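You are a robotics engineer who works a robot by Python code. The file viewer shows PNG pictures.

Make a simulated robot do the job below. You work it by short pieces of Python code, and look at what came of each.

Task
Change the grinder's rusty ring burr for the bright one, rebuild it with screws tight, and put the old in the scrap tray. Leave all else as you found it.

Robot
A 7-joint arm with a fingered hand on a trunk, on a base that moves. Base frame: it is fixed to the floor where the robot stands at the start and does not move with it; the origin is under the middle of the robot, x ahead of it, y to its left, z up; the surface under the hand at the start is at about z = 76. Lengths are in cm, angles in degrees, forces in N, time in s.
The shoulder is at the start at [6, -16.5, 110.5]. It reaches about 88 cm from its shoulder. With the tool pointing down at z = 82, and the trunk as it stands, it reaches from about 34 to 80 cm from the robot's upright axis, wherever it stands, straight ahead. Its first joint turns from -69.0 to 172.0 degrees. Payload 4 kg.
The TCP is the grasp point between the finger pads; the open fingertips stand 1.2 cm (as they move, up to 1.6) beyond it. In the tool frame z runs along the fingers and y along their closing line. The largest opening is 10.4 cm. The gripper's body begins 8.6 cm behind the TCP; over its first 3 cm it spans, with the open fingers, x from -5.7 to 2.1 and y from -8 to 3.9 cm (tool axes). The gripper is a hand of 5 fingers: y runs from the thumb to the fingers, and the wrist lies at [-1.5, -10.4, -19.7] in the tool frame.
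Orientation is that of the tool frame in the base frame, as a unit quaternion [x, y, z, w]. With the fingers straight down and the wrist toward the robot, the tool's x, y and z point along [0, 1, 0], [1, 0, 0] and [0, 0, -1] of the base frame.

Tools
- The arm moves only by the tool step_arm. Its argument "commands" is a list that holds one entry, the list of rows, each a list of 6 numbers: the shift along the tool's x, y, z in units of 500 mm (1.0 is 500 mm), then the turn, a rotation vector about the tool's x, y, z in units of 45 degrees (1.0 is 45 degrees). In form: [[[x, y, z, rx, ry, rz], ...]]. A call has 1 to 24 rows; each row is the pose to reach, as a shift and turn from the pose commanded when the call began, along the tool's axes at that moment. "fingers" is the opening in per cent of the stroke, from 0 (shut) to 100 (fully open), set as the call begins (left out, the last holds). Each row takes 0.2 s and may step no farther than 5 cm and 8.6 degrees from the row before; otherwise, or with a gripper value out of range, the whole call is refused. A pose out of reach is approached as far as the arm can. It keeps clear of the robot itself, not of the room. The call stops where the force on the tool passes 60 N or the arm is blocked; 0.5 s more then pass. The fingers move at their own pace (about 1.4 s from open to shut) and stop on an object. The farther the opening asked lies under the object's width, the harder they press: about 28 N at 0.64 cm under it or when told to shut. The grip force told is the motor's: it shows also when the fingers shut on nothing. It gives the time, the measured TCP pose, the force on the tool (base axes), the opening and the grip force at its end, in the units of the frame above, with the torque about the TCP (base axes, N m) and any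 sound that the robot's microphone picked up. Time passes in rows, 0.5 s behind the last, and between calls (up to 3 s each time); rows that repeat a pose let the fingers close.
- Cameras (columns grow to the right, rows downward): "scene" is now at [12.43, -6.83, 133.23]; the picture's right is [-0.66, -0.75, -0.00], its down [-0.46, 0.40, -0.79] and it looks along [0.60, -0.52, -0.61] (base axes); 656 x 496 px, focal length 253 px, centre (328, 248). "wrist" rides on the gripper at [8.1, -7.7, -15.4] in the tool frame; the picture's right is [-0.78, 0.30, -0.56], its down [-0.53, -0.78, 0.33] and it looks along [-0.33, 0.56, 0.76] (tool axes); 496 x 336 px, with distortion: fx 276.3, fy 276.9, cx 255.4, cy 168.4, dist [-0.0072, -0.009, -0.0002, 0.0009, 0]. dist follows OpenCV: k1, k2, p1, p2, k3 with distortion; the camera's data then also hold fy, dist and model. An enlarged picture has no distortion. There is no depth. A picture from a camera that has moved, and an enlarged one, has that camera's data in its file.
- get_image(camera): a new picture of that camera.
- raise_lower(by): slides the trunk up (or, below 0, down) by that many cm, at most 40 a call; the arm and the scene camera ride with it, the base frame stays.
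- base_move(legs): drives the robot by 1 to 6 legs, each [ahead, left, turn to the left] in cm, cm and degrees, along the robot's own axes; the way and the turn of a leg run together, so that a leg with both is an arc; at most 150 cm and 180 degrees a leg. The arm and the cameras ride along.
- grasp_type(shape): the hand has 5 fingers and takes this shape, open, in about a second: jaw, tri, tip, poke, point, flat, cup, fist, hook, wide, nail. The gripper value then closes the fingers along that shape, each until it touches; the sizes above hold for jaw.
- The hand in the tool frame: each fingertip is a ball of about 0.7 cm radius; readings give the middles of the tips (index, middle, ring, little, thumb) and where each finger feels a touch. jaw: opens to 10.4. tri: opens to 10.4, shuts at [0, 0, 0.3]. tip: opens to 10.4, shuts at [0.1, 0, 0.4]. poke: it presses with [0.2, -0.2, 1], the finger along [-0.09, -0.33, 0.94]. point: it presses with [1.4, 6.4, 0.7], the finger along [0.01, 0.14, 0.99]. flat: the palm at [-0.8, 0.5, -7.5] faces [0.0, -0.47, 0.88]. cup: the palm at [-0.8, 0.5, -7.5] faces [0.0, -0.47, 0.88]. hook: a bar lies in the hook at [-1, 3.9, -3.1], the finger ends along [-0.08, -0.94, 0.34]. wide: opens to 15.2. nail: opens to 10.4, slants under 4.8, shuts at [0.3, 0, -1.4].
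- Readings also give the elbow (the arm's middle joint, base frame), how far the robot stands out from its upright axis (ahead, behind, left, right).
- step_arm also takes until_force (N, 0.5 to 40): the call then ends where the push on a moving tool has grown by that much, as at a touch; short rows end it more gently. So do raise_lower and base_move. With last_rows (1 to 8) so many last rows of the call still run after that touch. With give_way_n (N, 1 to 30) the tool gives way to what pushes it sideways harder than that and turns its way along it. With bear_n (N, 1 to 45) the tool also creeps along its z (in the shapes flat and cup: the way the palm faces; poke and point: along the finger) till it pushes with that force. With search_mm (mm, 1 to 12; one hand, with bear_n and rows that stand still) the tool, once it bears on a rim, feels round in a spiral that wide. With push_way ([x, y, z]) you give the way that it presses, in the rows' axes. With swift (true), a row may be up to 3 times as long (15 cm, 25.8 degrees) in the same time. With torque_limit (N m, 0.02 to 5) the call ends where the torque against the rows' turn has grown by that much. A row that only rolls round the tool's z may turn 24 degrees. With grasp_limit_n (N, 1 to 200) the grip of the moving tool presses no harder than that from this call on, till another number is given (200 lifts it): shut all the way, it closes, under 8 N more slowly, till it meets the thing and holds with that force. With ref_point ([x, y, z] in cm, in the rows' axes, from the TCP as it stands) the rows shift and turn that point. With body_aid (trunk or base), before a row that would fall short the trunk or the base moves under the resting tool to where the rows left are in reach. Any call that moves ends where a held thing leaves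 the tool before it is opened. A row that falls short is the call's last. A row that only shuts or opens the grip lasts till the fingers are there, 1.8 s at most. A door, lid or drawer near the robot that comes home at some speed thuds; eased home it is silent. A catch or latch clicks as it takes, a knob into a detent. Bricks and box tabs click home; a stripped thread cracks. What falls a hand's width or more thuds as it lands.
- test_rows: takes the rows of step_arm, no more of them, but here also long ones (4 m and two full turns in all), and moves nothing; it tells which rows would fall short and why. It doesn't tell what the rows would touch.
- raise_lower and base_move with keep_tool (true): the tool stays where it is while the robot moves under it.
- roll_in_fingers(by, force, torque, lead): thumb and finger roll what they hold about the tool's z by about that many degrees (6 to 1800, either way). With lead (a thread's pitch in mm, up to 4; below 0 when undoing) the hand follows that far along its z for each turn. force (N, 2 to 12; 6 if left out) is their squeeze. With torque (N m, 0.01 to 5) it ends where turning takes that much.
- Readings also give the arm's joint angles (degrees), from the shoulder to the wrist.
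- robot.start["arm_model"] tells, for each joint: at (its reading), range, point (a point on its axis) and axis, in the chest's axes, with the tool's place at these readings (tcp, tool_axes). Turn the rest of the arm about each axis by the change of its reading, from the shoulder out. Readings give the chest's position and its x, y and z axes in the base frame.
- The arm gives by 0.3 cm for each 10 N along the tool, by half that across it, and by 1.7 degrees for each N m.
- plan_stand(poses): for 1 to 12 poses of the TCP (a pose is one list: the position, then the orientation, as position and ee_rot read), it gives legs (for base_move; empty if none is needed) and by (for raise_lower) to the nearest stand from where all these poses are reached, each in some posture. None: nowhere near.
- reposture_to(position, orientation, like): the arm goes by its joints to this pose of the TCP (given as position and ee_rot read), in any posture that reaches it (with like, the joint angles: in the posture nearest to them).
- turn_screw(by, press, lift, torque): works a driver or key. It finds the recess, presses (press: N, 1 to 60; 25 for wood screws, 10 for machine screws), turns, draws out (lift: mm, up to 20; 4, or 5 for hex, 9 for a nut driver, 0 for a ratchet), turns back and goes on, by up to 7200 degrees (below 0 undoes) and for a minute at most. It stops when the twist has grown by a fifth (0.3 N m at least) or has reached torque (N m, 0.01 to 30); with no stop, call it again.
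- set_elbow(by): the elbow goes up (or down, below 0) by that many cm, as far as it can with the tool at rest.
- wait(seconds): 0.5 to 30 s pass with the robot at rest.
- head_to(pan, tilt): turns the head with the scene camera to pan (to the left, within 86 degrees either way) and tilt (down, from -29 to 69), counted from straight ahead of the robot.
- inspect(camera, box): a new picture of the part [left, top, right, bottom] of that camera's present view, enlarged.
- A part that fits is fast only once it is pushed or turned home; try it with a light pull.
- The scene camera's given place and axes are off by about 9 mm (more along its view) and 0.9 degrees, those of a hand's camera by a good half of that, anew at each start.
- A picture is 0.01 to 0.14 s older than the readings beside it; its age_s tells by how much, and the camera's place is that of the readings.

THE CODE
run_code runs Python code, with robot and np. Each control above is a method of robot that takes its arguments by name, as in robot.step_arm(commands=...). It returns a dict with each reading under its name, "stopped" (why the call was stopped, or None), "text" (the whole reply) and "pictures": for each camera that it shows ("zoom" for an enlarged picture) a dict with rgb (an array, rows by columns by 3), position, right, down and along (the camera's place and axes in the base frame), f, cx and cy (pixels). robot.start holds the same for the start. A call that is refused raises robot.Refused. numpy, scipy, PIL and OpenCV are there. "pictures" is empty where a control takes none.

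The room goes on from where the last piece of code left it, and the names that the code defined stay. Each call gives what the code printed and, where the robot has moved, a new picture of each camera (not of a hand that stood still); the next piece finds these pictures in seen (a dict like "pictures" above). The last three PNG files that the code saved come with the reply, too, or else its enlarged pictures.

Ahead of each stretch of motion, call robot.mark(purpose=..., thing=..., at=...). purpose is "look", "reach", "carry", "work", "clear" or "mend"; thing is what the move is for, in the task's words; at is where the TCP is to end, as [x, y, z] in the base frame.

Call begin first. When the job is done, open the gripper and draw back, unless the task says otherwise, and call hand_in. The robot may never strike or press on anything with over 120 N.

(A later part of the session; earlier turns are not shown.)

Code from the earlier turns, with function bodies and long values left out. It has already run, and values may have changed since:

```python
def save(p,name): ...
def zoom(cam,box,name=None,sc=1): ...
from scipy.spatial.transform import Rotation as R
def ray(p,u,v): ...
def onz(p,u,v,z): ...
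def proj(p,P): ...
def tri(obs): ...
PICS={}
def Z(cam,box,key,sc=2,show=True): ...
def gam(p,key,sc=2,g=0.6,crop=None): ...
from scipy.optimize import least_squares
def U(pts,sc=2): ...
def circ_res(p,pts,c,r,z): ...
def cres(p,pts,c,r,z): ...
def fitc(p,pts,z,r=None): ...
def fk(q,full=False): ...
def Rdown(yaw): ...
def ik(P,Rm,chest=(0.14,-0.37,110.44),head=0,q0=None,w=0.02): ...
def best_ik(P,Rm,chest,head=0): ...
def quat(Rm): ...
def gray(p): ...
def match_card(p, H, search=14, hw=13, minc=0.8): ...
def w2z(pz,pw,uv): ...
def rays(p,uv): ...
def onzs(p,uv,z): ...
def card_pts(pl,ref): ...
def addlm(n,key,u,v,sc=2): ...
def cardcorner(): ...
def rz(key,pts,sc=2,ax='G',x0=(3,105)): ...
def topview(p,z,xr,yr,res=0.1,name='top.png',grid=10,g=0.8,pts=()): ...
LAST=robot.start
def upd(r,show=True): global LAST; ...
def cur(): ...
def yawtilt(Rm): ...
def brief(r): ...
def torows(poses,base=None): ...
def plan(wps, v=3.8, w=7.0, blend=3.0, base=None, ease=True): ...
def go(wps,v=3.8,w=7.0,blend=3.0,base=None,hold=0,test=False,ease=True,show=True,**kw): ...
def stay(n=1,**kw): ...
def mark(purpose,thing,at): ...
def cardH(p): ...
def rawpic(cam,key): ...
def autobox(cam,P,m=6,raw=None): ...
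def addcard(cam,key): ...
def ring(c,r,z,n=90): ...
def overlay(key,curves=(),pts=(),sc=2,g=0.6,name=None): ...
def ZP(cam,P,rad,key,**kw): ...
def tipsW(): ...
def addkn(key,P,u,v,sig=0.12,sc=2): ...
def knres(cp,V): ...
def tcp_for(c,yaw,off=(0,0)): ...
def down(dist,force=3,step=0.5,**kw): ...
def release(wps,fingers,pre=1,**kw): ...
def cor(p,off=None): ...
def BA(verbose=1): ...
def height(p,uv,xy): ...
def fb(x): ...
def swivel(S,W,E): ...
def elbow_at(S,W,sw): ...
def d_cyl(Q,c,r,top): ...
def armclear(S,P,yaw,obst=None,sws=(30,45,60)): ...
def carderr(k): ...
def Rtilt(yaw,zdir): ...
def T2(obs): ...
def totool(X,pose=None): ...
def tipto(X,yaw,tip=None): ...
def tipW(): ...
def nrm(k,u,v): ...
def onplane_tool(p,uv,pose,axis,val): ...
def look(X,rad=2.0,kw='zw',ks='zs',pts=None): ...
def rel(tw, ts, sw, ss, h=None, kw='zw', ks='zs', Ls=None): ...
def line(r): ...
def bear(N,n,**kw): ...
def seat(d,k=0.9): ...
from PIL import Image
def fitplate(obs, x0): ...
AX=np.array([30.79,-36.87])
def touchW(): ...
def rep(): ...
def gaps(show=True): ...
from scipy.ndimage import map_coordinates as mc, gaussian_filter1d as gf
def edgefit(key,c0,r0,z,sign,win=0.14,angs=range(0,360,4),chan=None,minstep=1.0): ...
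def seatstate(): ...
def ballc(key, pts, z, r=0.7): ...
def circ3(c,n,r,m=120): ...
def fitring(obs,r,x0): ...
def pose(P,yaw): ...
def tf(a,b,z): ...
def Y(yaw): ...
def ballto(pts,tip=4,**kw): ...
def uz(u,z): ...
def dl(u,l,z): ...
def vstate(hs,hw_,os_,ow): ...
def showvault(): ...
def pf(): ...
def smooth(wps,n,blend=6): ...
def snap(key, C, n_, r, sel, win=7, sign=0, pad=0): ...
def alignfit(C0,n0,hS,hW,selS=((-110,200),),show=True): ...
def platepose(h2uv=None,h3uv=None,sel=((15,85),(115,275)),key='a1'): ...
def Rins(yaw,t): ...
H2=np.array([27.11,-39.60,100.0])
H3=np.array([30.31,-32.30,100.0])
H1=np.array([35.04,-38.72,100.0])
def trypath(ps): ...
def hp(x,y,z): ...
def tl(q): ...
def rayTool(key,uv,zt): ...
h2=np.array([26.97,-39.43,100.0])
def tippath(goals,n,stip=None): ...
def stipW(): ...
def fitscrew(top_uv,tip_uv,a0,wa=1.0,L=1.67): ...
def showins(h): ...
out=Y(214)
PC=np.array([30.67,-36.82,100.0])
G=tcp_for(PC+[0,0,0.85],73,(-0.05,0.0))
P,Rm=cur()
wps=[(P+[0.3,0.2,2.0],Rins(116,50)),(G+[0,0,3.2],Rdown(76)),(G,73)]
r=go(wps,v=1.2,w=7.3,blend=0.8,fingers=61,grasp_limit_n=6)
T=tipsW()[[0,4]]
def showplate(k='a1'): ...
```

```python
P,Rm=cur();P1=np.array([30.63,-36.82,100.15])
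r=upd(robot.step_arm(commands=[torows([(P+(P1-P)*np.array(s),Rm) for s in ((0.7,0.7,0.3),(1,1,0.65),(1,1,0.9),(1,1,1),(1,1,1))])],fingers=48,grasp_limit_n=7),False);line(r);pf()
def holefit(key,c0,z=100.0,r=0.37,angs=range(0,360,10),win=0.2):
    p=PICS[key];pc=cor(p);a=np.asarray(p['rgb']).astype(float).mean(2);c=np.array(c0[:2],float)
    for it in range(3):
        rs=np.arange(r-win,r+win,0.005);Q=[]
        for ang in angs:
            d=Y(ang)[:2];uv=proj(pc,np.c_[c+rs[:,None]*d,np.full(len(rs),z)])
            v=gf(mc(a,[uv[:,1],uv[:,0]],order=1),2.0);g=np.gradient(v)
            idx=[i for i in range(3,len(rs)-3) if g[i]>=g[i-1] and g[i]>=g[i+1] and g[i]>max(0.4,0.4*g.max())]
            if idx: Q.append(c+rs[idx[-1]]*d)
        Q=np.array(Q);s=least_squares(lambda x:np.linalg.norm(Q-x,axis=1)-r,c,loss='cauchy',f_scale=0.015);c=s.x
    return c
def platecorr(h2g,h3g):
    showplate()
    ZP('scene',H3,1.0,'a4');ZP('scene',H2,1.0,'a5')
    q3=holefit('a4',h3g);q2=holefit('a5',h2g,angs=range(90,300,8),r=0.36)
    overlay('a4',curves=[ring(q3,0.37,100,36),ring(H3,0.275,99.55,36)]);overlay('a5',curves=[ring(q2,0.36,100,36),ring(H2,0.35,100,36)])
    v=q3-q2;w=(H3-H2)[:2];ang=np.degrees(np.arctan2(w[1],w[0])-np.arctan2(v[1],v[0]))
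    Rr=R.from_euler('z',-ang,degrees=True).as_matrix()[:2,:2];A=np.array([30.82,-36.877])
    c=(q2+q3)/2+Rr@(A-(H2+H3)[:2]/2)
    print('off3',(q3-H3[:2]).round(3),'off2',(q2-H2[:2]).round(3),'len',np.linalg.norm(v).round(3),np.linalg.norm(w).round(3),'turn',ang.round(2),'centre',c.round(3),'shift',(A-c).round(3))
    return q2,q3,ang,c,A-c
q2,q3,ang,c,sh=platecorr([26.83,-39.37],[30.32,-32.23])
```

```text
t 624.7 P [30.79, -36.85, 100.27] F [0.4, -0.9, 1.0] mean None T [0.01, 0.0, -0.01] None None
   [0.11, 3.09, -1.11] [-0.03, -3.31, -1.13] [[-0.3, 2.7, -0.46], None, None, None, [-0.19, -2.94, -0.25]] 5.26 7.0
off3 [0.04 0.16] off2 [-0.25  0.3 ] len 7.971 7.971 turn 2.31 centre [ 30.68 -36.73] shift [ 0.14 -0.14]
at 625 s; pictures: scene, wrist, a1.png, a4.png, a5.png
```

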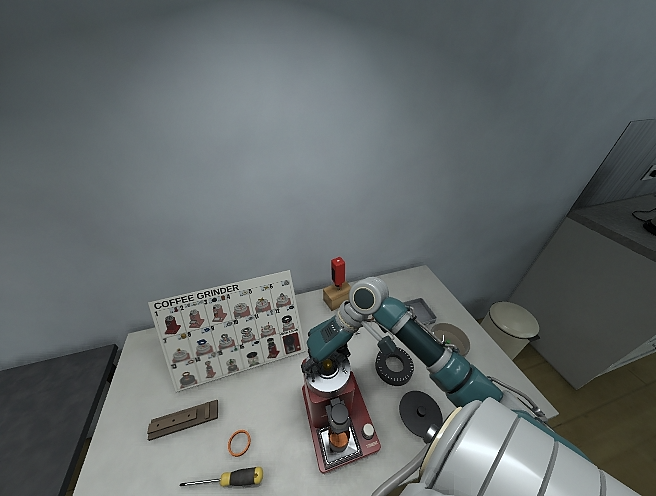

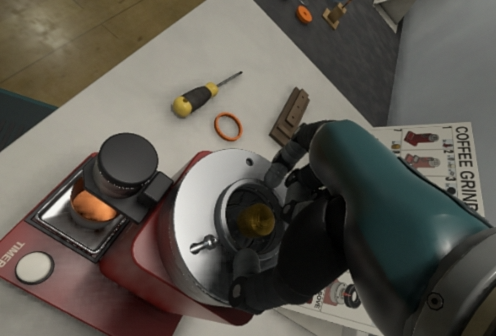

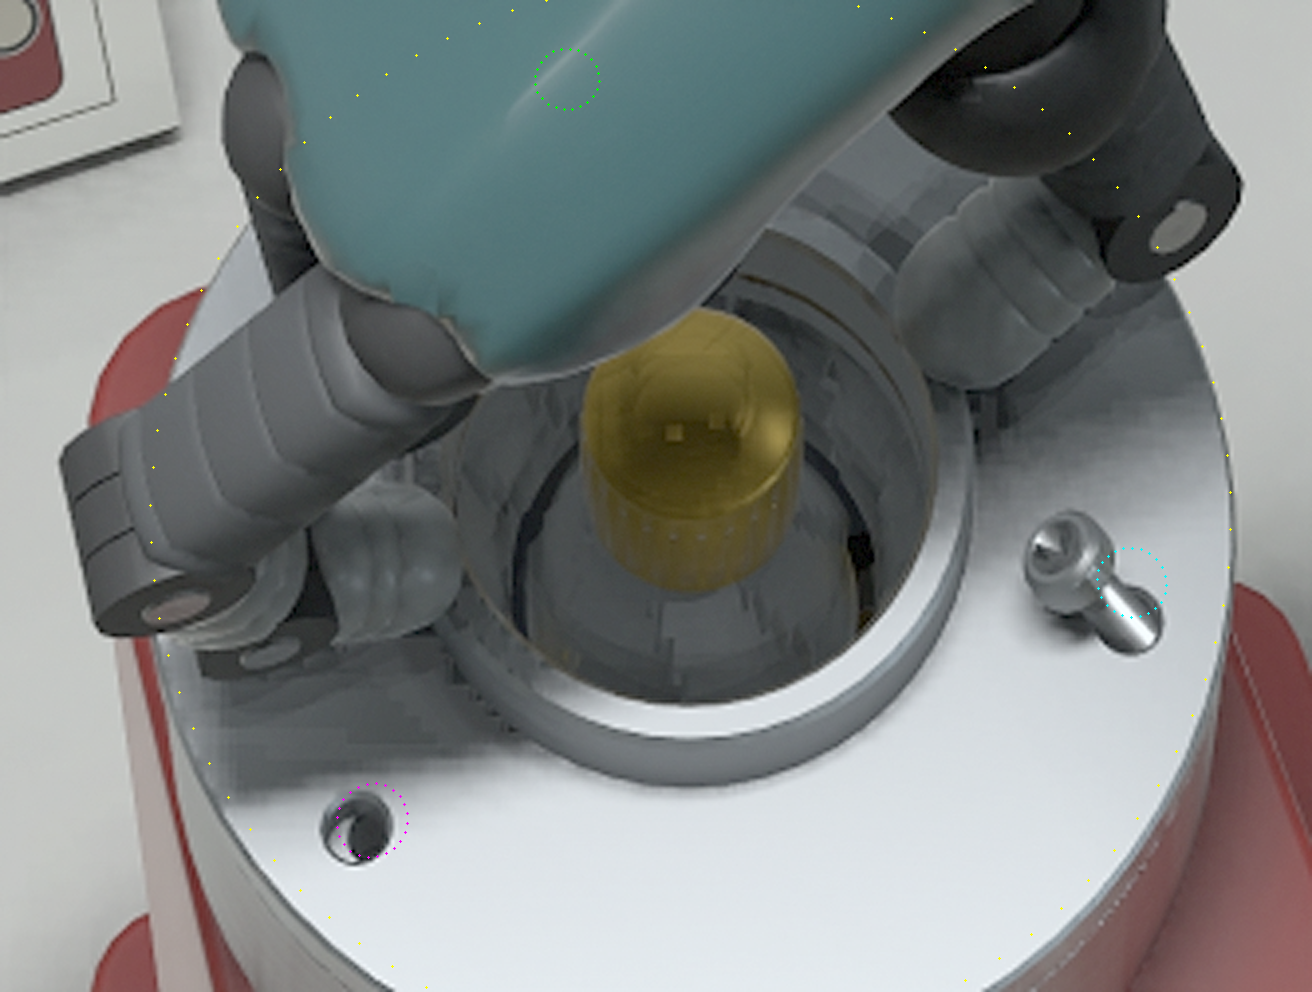

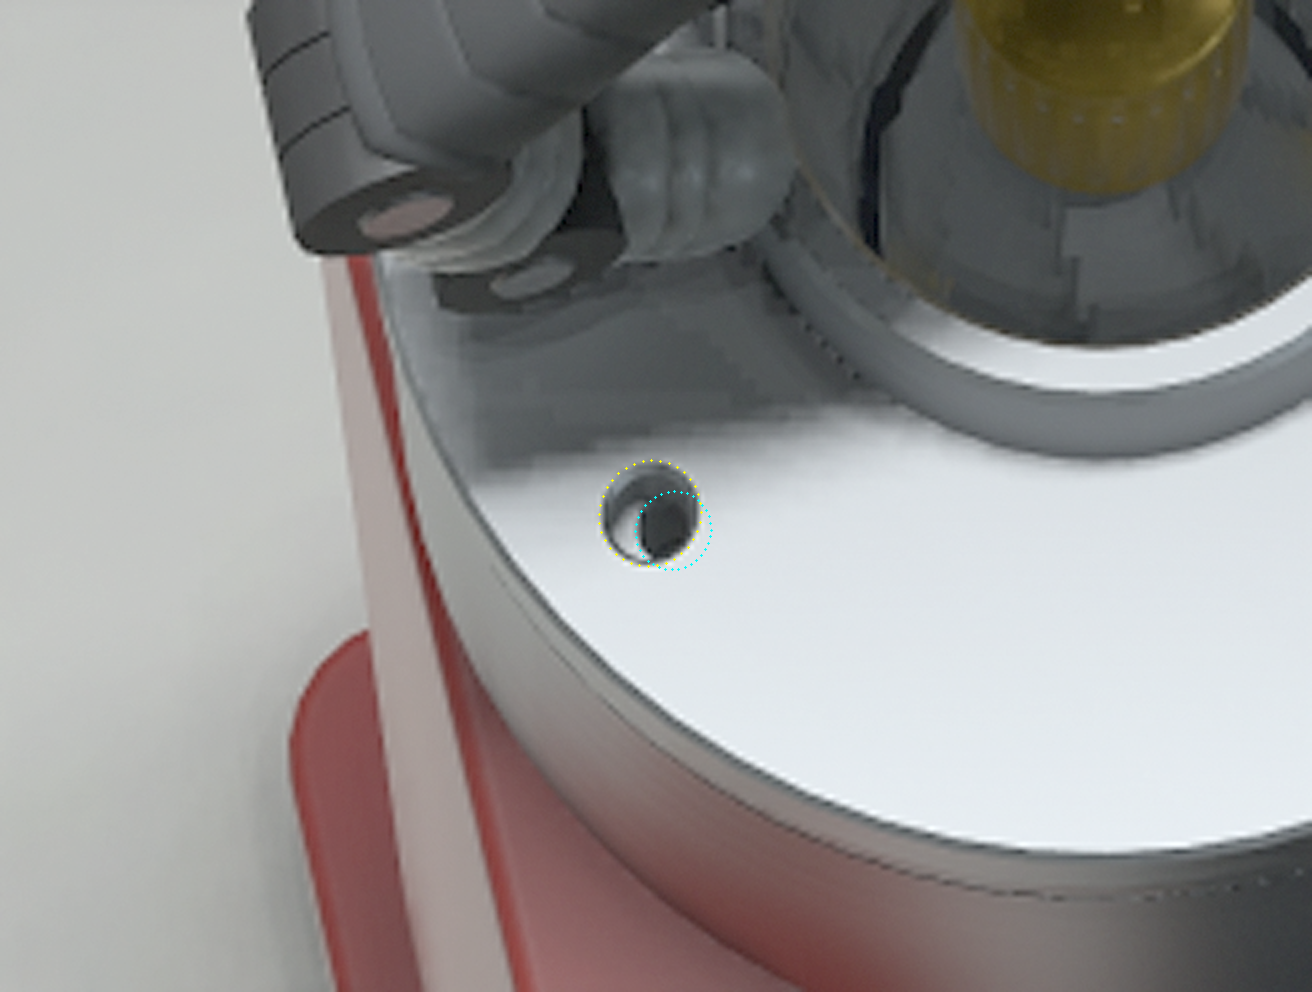

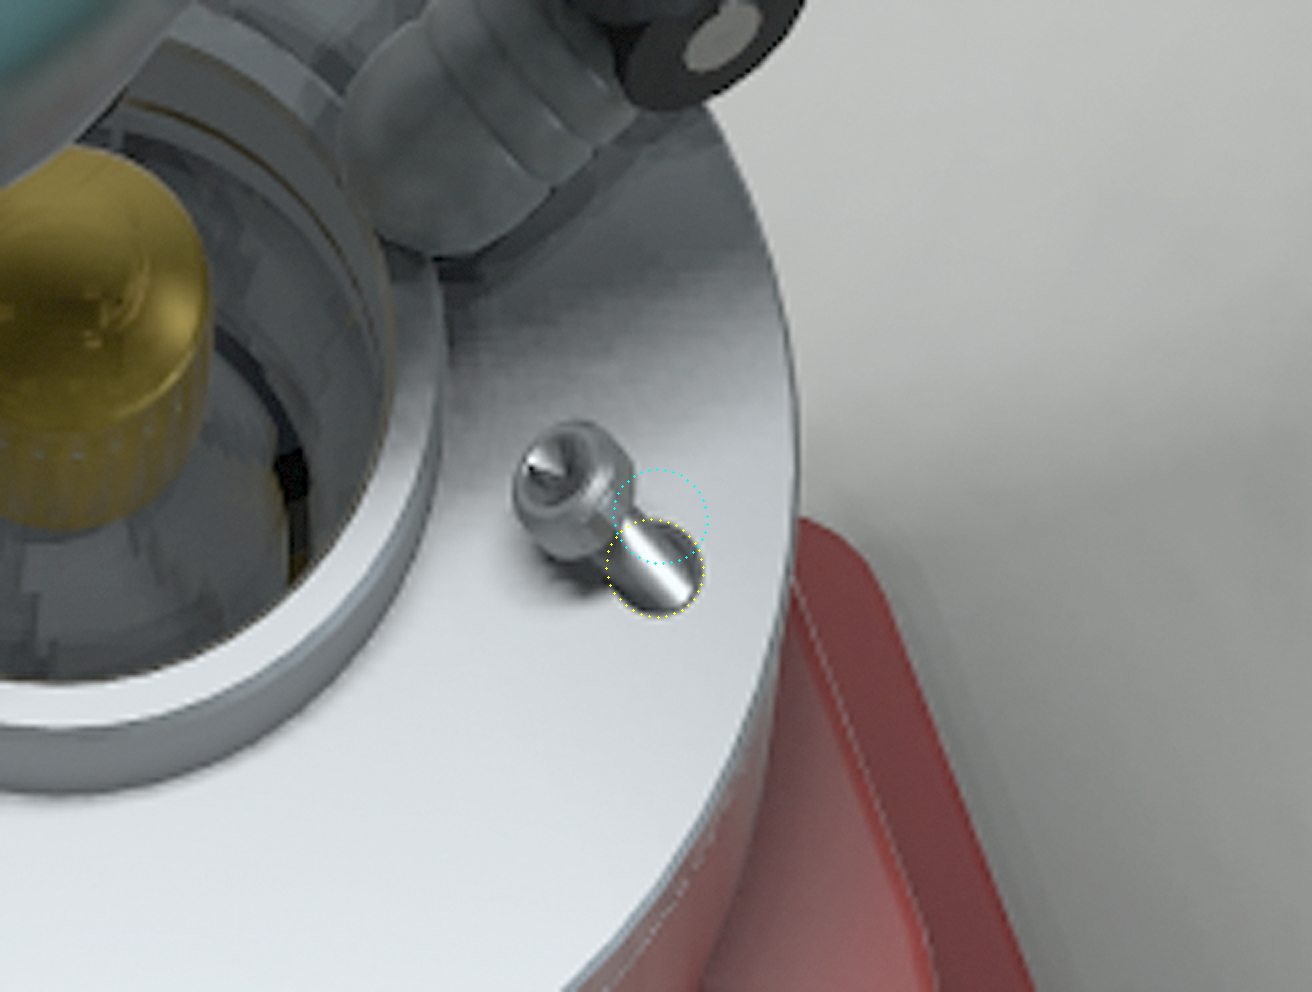

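```python
def slide(c,ang,sh,extra=(),**kw):
    P,Rm=cur();c3=np.r_[c,P[2]];ps=[]
    def at(f,e=(0,0)):
        Rz=R.from_euler('z',ang*f,degrees=True).as_matrix()
        return (c3+np.r_[np.array(sh)*f+e,0]+Rz@(P-c3),Rz@Rm)
    ps=[at(0.5),at(1.0)]+[at(1.0,np.array(e)) for e in extra]
    r=upd(robot.step_arm(commands=[torows(ps)],**kw),False);line(r);pf()
mark('mend','burr plate',cur()[0]+[0.14,-0.14,0])
slide(c,ang,sh,extra=[(0.1,-0.06),(0.16,-0.1),(0.08,-0.05),(0,0),(0,0)])
q2,q3,ang,c,sh=platecorr(H2,H3)
```

```text
t 626.3 P [31.1, -36.73, 100.31] F [0.6, 0.3, 5.1] mean None T [0.02, 0.01, -0.05] None None
   [0.11, 3.02, -1.21] [0.03, -3.19, -1.23] [[-0.21, 2.8, -0.52], None, None, None, [-0.35, -2.91, -0.37]] 5.2 7.2
off3 [0.08 0.22] off2 [-0.29 -0.13] len 8.441 7.971 turn 1.33 centre [ 30.7  -36.88] shift [0.12 0.  ]
at 626 s; pictures: scene, wrist, a1.png, a4.png, a5.png
```

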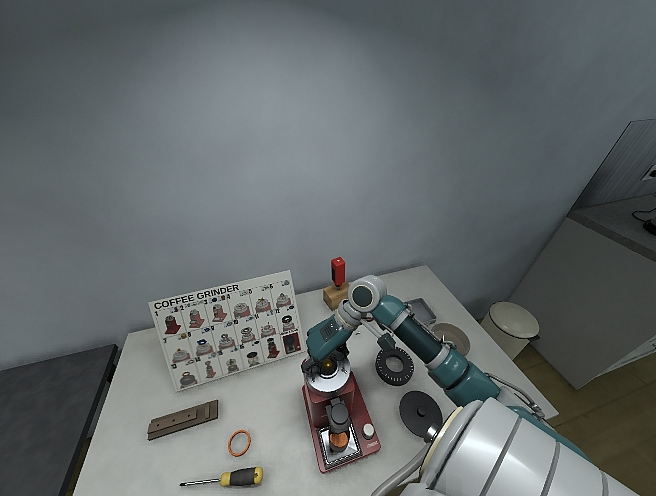

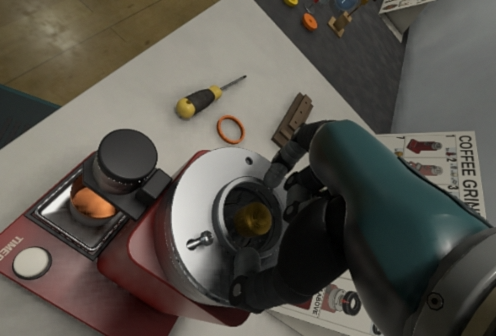

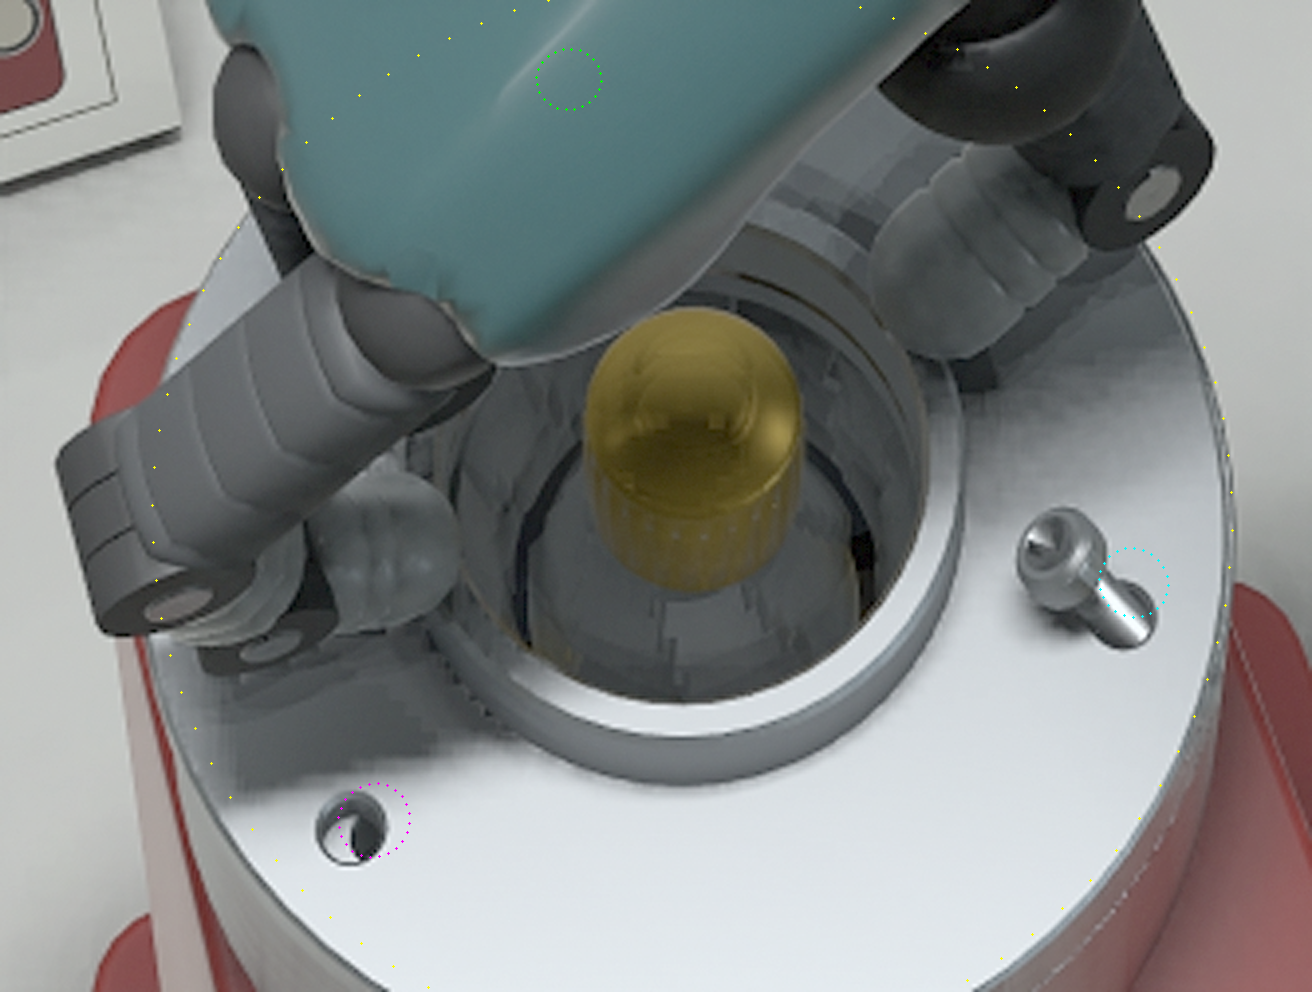

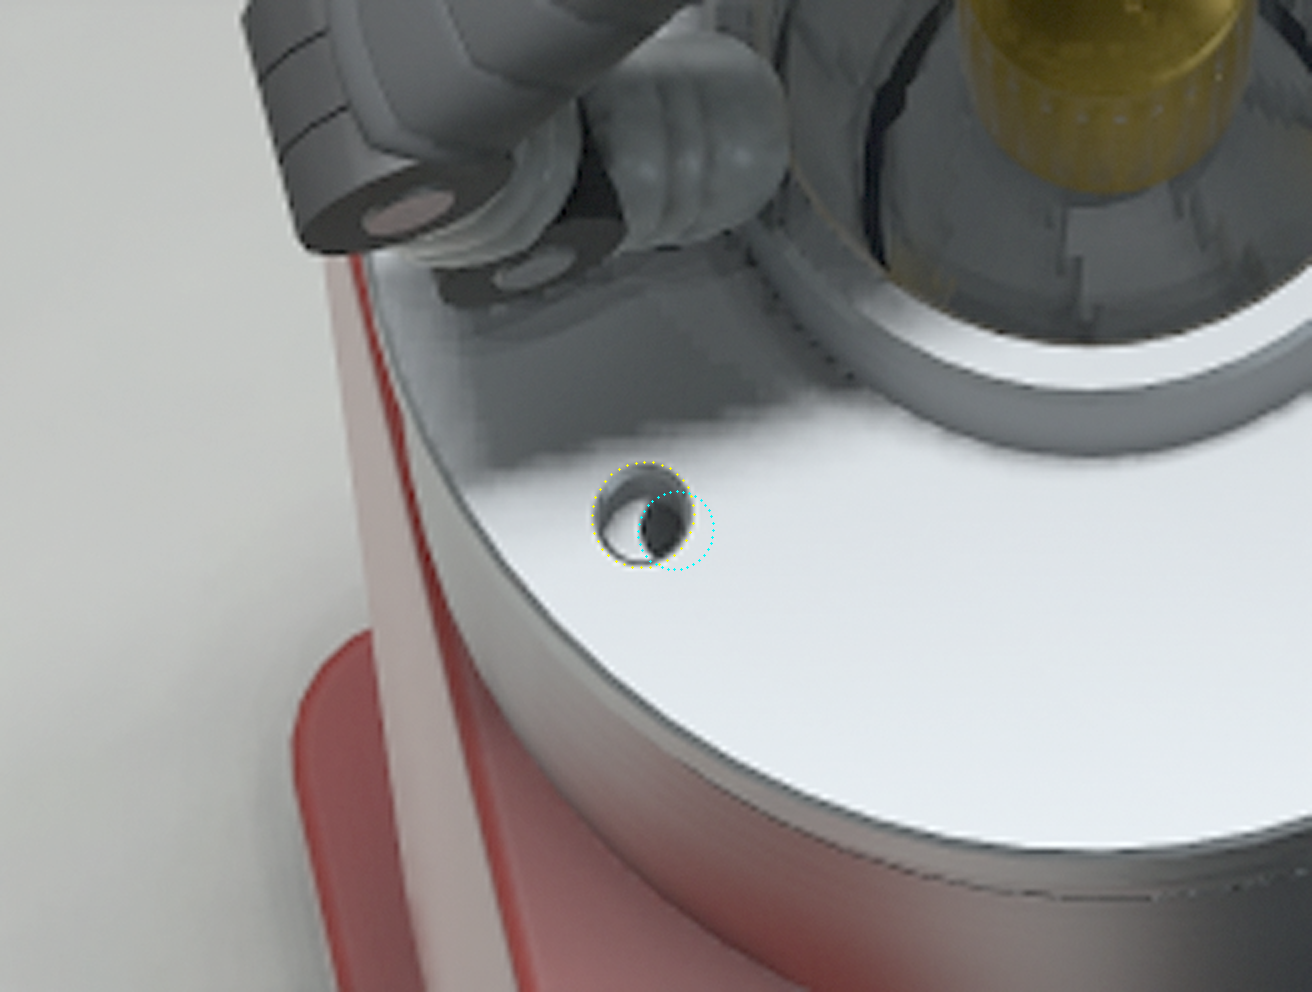

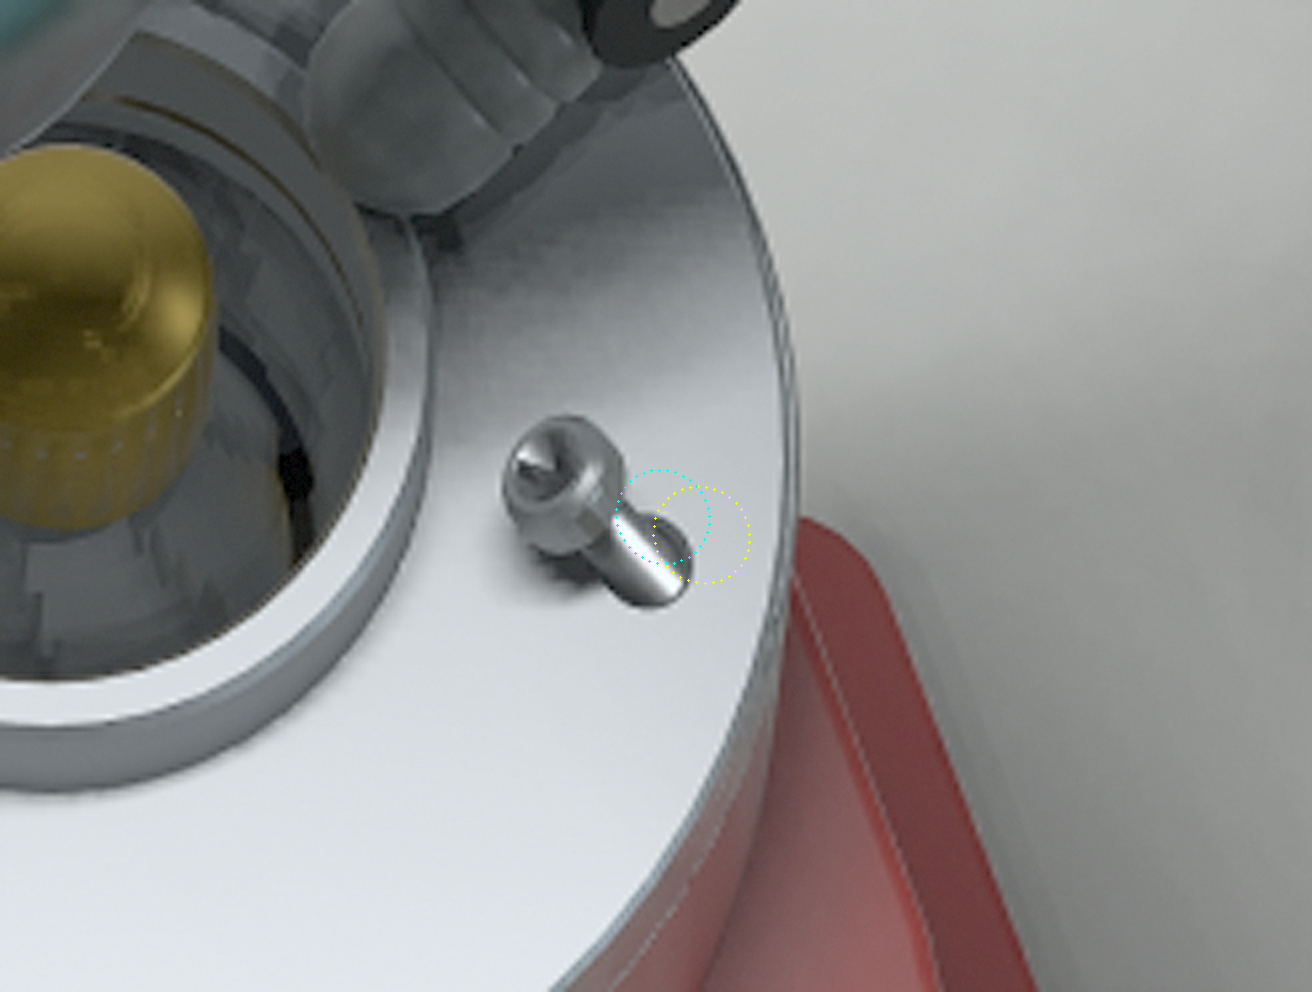

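```python
r=upd(robot.step_arm(commands=[[[0]*6]*2],fingers=44,grasp_limit_n=10),False);line(r);pf();z0=cur()[0][2]
r=upd(robot.raise_lower(by=0.9),False);line(r);pf()
showplate()
ZP('wrist',np.array([*AX,100.6]),6.0,'a2');overlay('a2',curves=[ring([30.83,-36.88],5.55,100.7),ring(H2,0.35,100.7,24),ring(H3,0.35,100.7,24)])
```

```text
t 626.9 P [31.1, -36.74, 100.3] F [0.7, -0.6, 3.0] mean [0.98, -0.29, 4.07] T [-0.03, 0.03, -0.04] None None
   [0.11, 3.02, -1.21] [0.03, -3.19, -1.23] [[-0.17, 2.72, -0.47], None, None, None, [-0.26, -2.88, -0.37]] 5.2 10.0
  t 627.8 P [31.0, -36.7, 101.09] F [-1.0, 0.0, -1.3] mean None T [0.02, 0.03, 0.01] None None
   [0.11, 3.02, -1.21] [0.09, -3.2, -1.05] [[-0.2, 2.84, -0.48], None, None, None, [-0.01, -2.96, -0.24]] 5.2 9.6
at 628 s; pictures: scene, wrist, a1.png, a2.png
```

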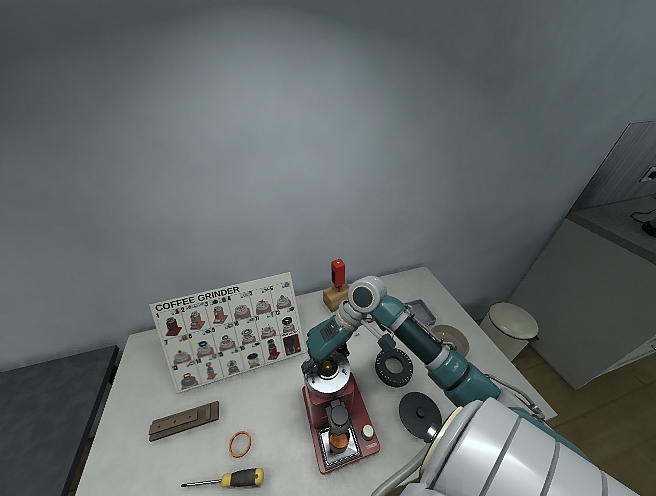

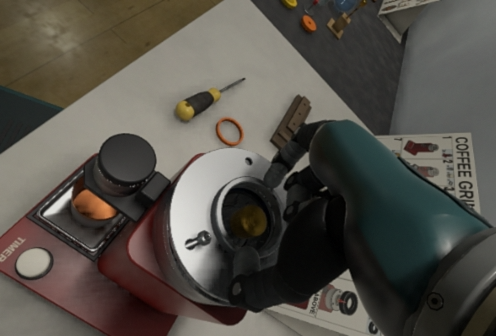

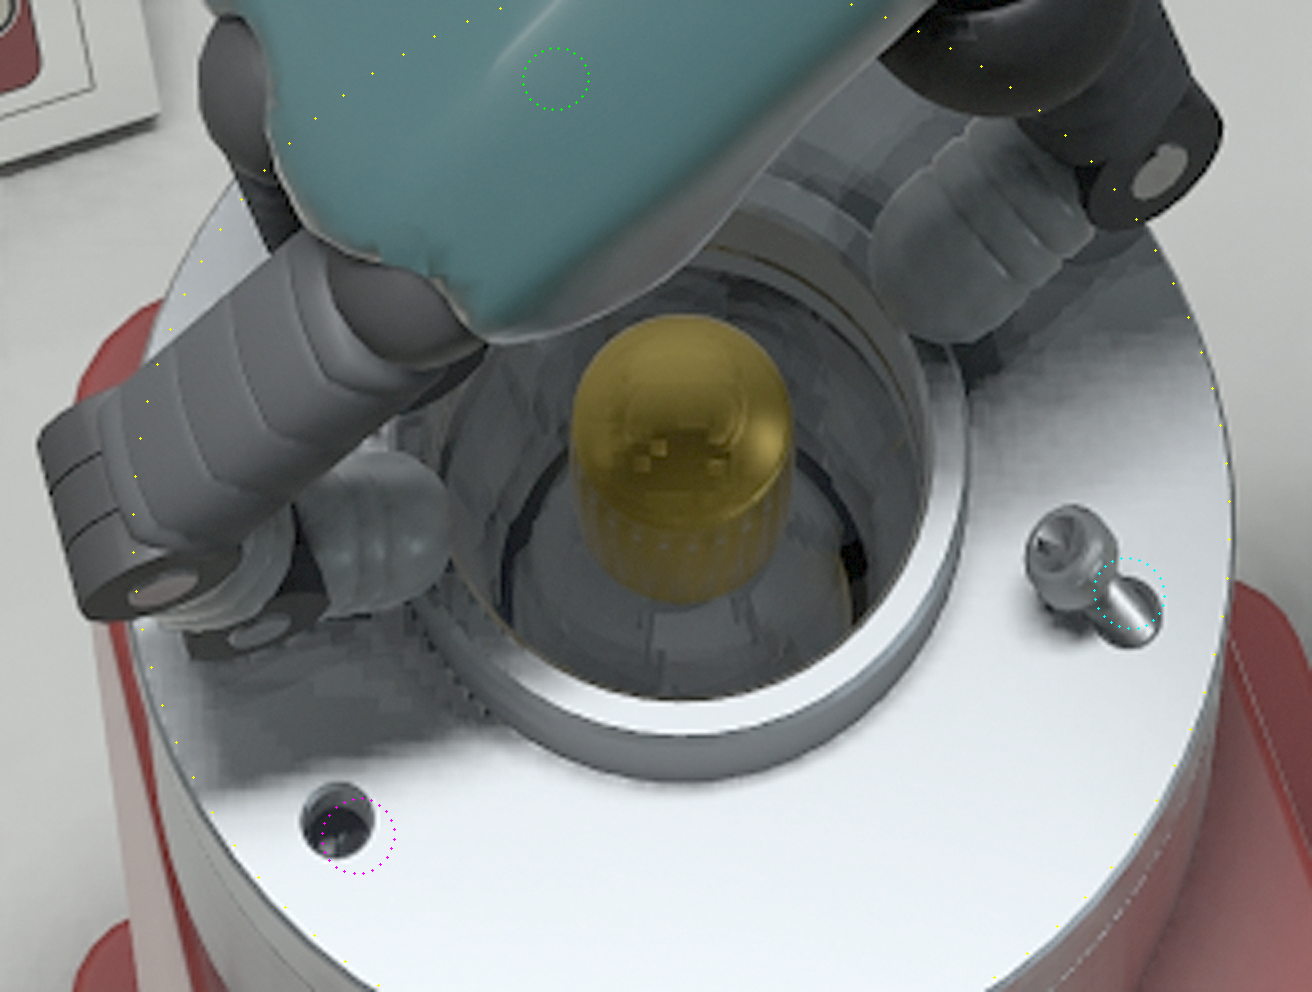

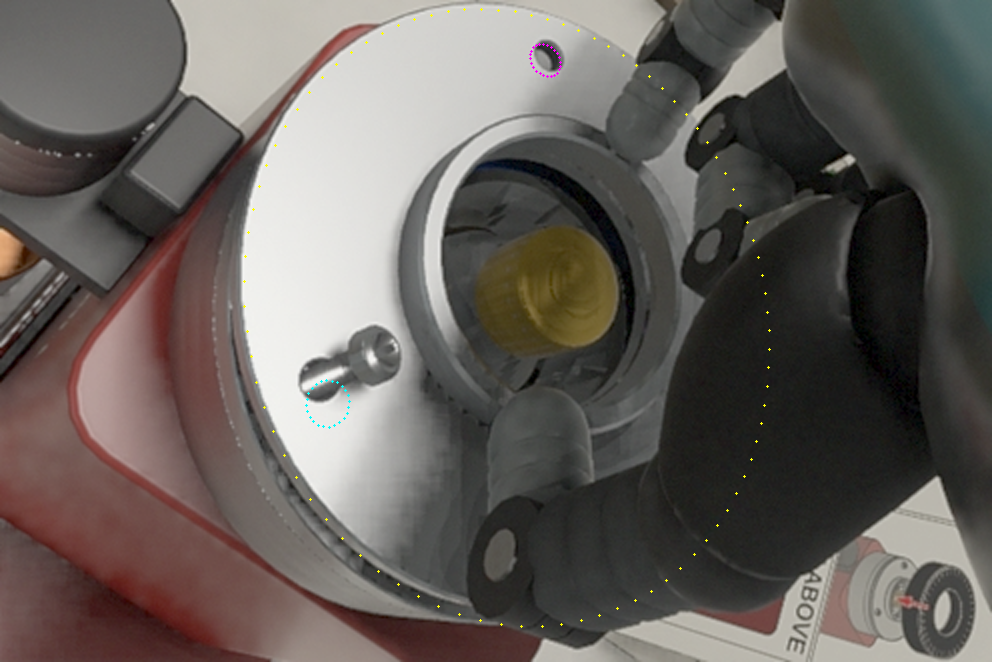

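```python
a3,e3=T2([('a1',338,820),('a2',548,56)]);a2_,e2_=T2([('a1',1126,611),('a2',322,380)]);print(a3,e3,a2_,e2_)
for z in (100.3,100.5,100.7):
    print(z,onzs(cor(PICS['a1']),U([(338,820),(1126,611)]),z)[:,:2].round(2).tolist(),onzs(cor(PICS['a2']),U([(548,56),(322,380)]),z)[:,:2].round(2).tolist())
oS=[('a1',snap('a1',np.array([30.75,-36.7,100.6]),[0,0,1.],5.55,[(75,130),(175,245)],win=14,sign=-1),5.54,0),('a1',snap('a1',np.array([30.75,-36.7,101.6]),[0,0,1.],2.48,[(95,235)],win=12,sign=1),2.48,1.0)]
oW=[('a2',snap('a2',np.array([30.75,-36.7,100.6]),[0,0,1.],5.55,[(90,245)],win=14,sign=-1),5.54,0),('a2',snap('a2',np.array([30.75,-36.7,101.6]),[0,0,1.],2.48,[(110,230)],win=12,sign=1),2.48,1.0)]
x,n,e=fitplate(oS+oW,[30.75,-36.7,100.6,0,0]);print(x,n,e)
```

```text
[ 30.38 -32.12 100.59] [np.float64(0.04140325275539928), np.float64(0.0414032527554042)] [ 26.9  -39.25 100.62] [np.float64(0.07843415208475898), np.float64(0.07843415208476481)]
100.3 [[30.44, -32.17], [26.91, -39.35]] [[30.59, -31.94], [27.09, -39.2]]
100.5 [[30.37, -32.13], [26.85, -39.28]] [[30.48, -32.06], [27.02, -39.23]]
100.7 [[30.3, -32.08], [26.79, -39.2]] [[30.37, -32.19], [26.95, -39.27]]
[ 30.72 -36.72 100.77  -0.05  -0.08] [-0.08  0.05  1.  ] 0.061464568376551565
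at 628 s; pictures: none, as the robot has not moved
```

```python
slide(np.array([30.71,-36.68]),2.4,np.array([0.11,-0.2]),extra=[(0,0)])
def aircheck(z):
    ZP('scene',np.array([*AX,100]),6.0,'a1');ZP('wrist',np.array([*AX,100.6]),6.0,'a2')
    for k in('a1','a2'): overlay(k,curves=[ring([30.83,-36.88],5.55,z),ring(H2,0.35,z,24),ring(H3,0.35,z,24)])
aircheck(100.6)
```

```text
t 628.7 P [30.9, -36.96, 101.11] F [0.5, 0.0, -0.8] mean None T [-0.03, -0.03, 0.01] None None
   [0.11, 3.02, -1.21] [0.09, -3.2, -1.05] [[-0.23, 2.82, -0.47], None, None, None, [-0.11, -2.98, -0.27]] 5.2 9.4
at 629 s; pictures: scene, wrist, a1.png, a2.png
```

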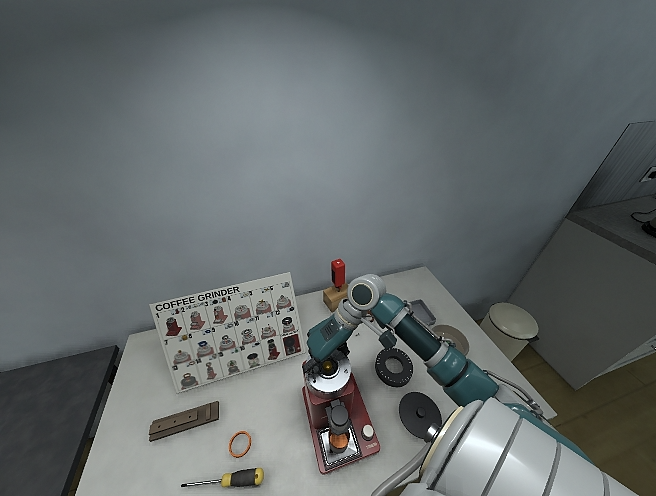

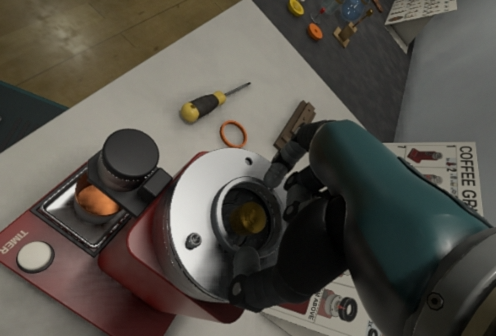

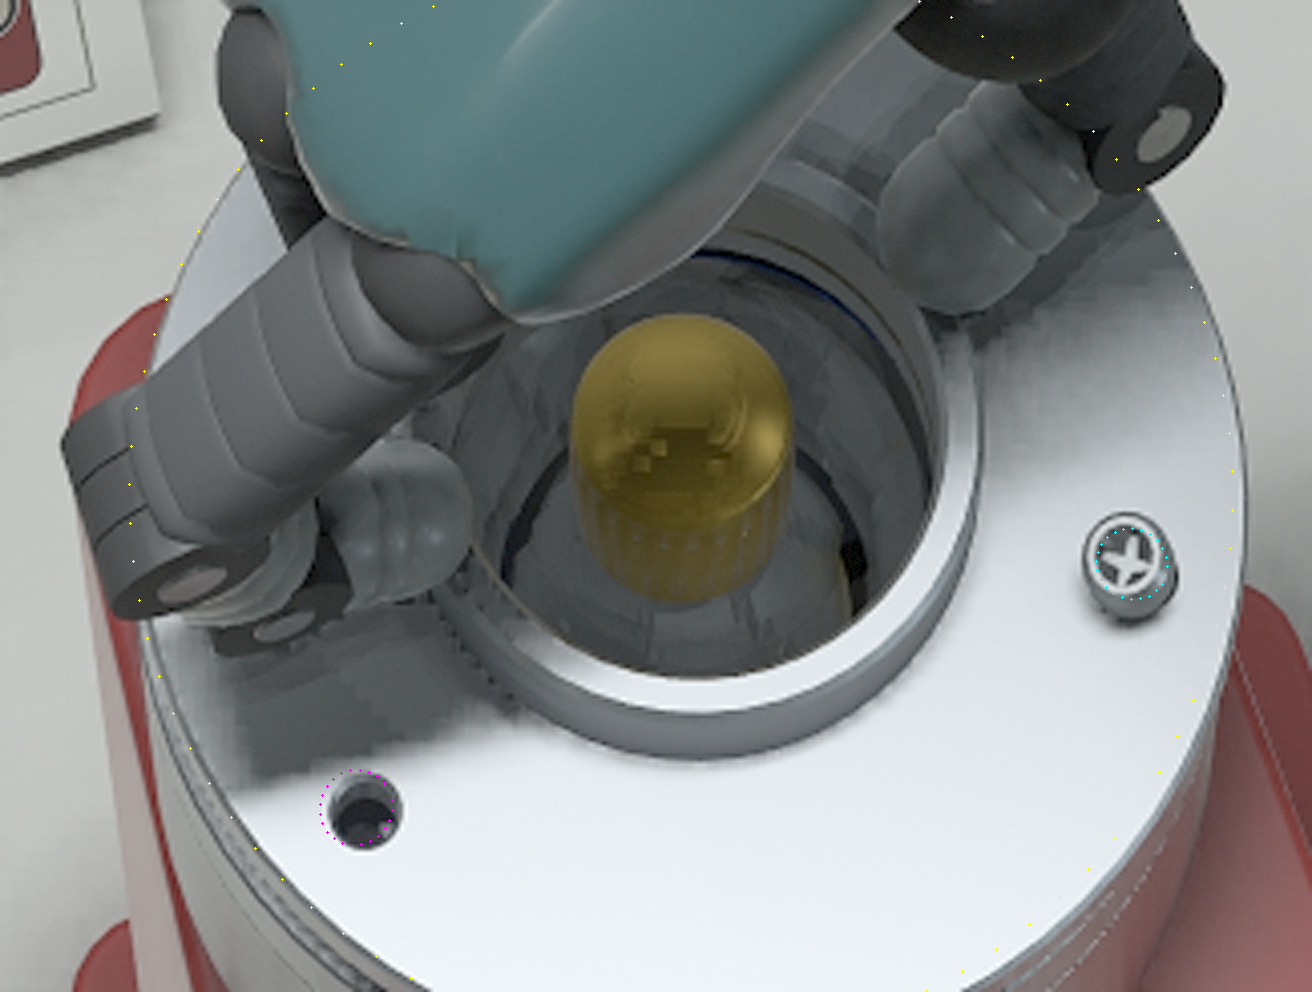

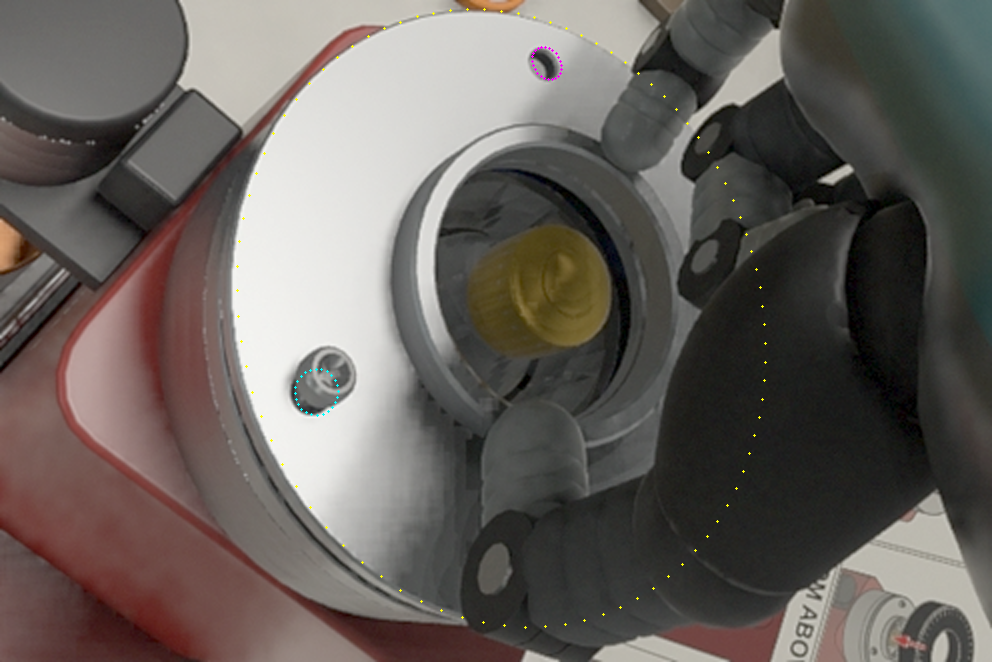

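```python
print(cur())
print(LAST.keys())
print(LAST['text'])
```

```text
(array([ 30.9 , -36.96, 101.11]), array([[-0.98,  0.22, -0.  ],
       [ 0.22,  0.98,  0.01],
       [ 0.  ,  0.01, -1.  ]]))
dict_keys(['stopped', 'text', 'clock', 'position', 'ee_rot', 'contact_force', 'ft_torque', 'gripper_width', 'finger_force', 'shape', 'fingertips', 'touch', 'joint angles', 'elbow', "joints allow a turn about the tool's z of", 'trunk travel left (down, up)', 'robot x, y, heading', 'stands out', 'chest position', 'chest axes', 'head pan, tilt', 'pictures'])
clock: 628.7
position: [30.9, -36.96, 101.11]
ee_rot: [0.11, 0.994, 0.003, -0.001]
contact_force: [0.5, 0.0, -0.8]
ft_torque: [-0.03, -0.03, 0.01]
gripper_width: 5.2
finger_force: 9.4
shape: nail
fingertips: [[0.11, 3.02, -1.21], [-0.9, -0.3, -5.77], [-2.61, -0.42, -6.58], [-3.6, -0.52, -7.13], [0.09, -3.2, -1.05]]
touch: [[-0.23, 2.82, -0.47], -, -, -, [-0.11, -2.98, -0.27]]
joint angles: [-10.0, 38.8, 13.0, 114.1, 76.9, -92.5, -65.4]
elbow: [-0.84, -49.28, 113.18]
joints allow a turn about the tool's z of: [130.0, -160.0]
trunk travel left (down, up): [-88.8, 2.2]
robot x, y, heading: [-4.58, -11.04, 0.4]
stands out: [42.0, 24.0, 24.0, 45.5]
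chest position: [-4.45, -11.28, 139.31]
chest axes: [[1.0, 0.0038, -0.0011], [-0.0038, 1.0, 0.0034], [0.0011, -0.0034, 1.0]]
head pan, tilt: [-41.1, 37.3]
at 629 s; pictures: none, as the robot has not moved
```

```python
aircheck(100.7)
p=robot.get_image(camera='scene')['pictures']['scene'];Image.fromarray(np.asarray(p['rgb']).astype(np.uint8)).resize((1312,992),Image.BICUBIC).save('s.png')
```

```text
at 629 s; pictures: a1.png, a2.png, s.png
```

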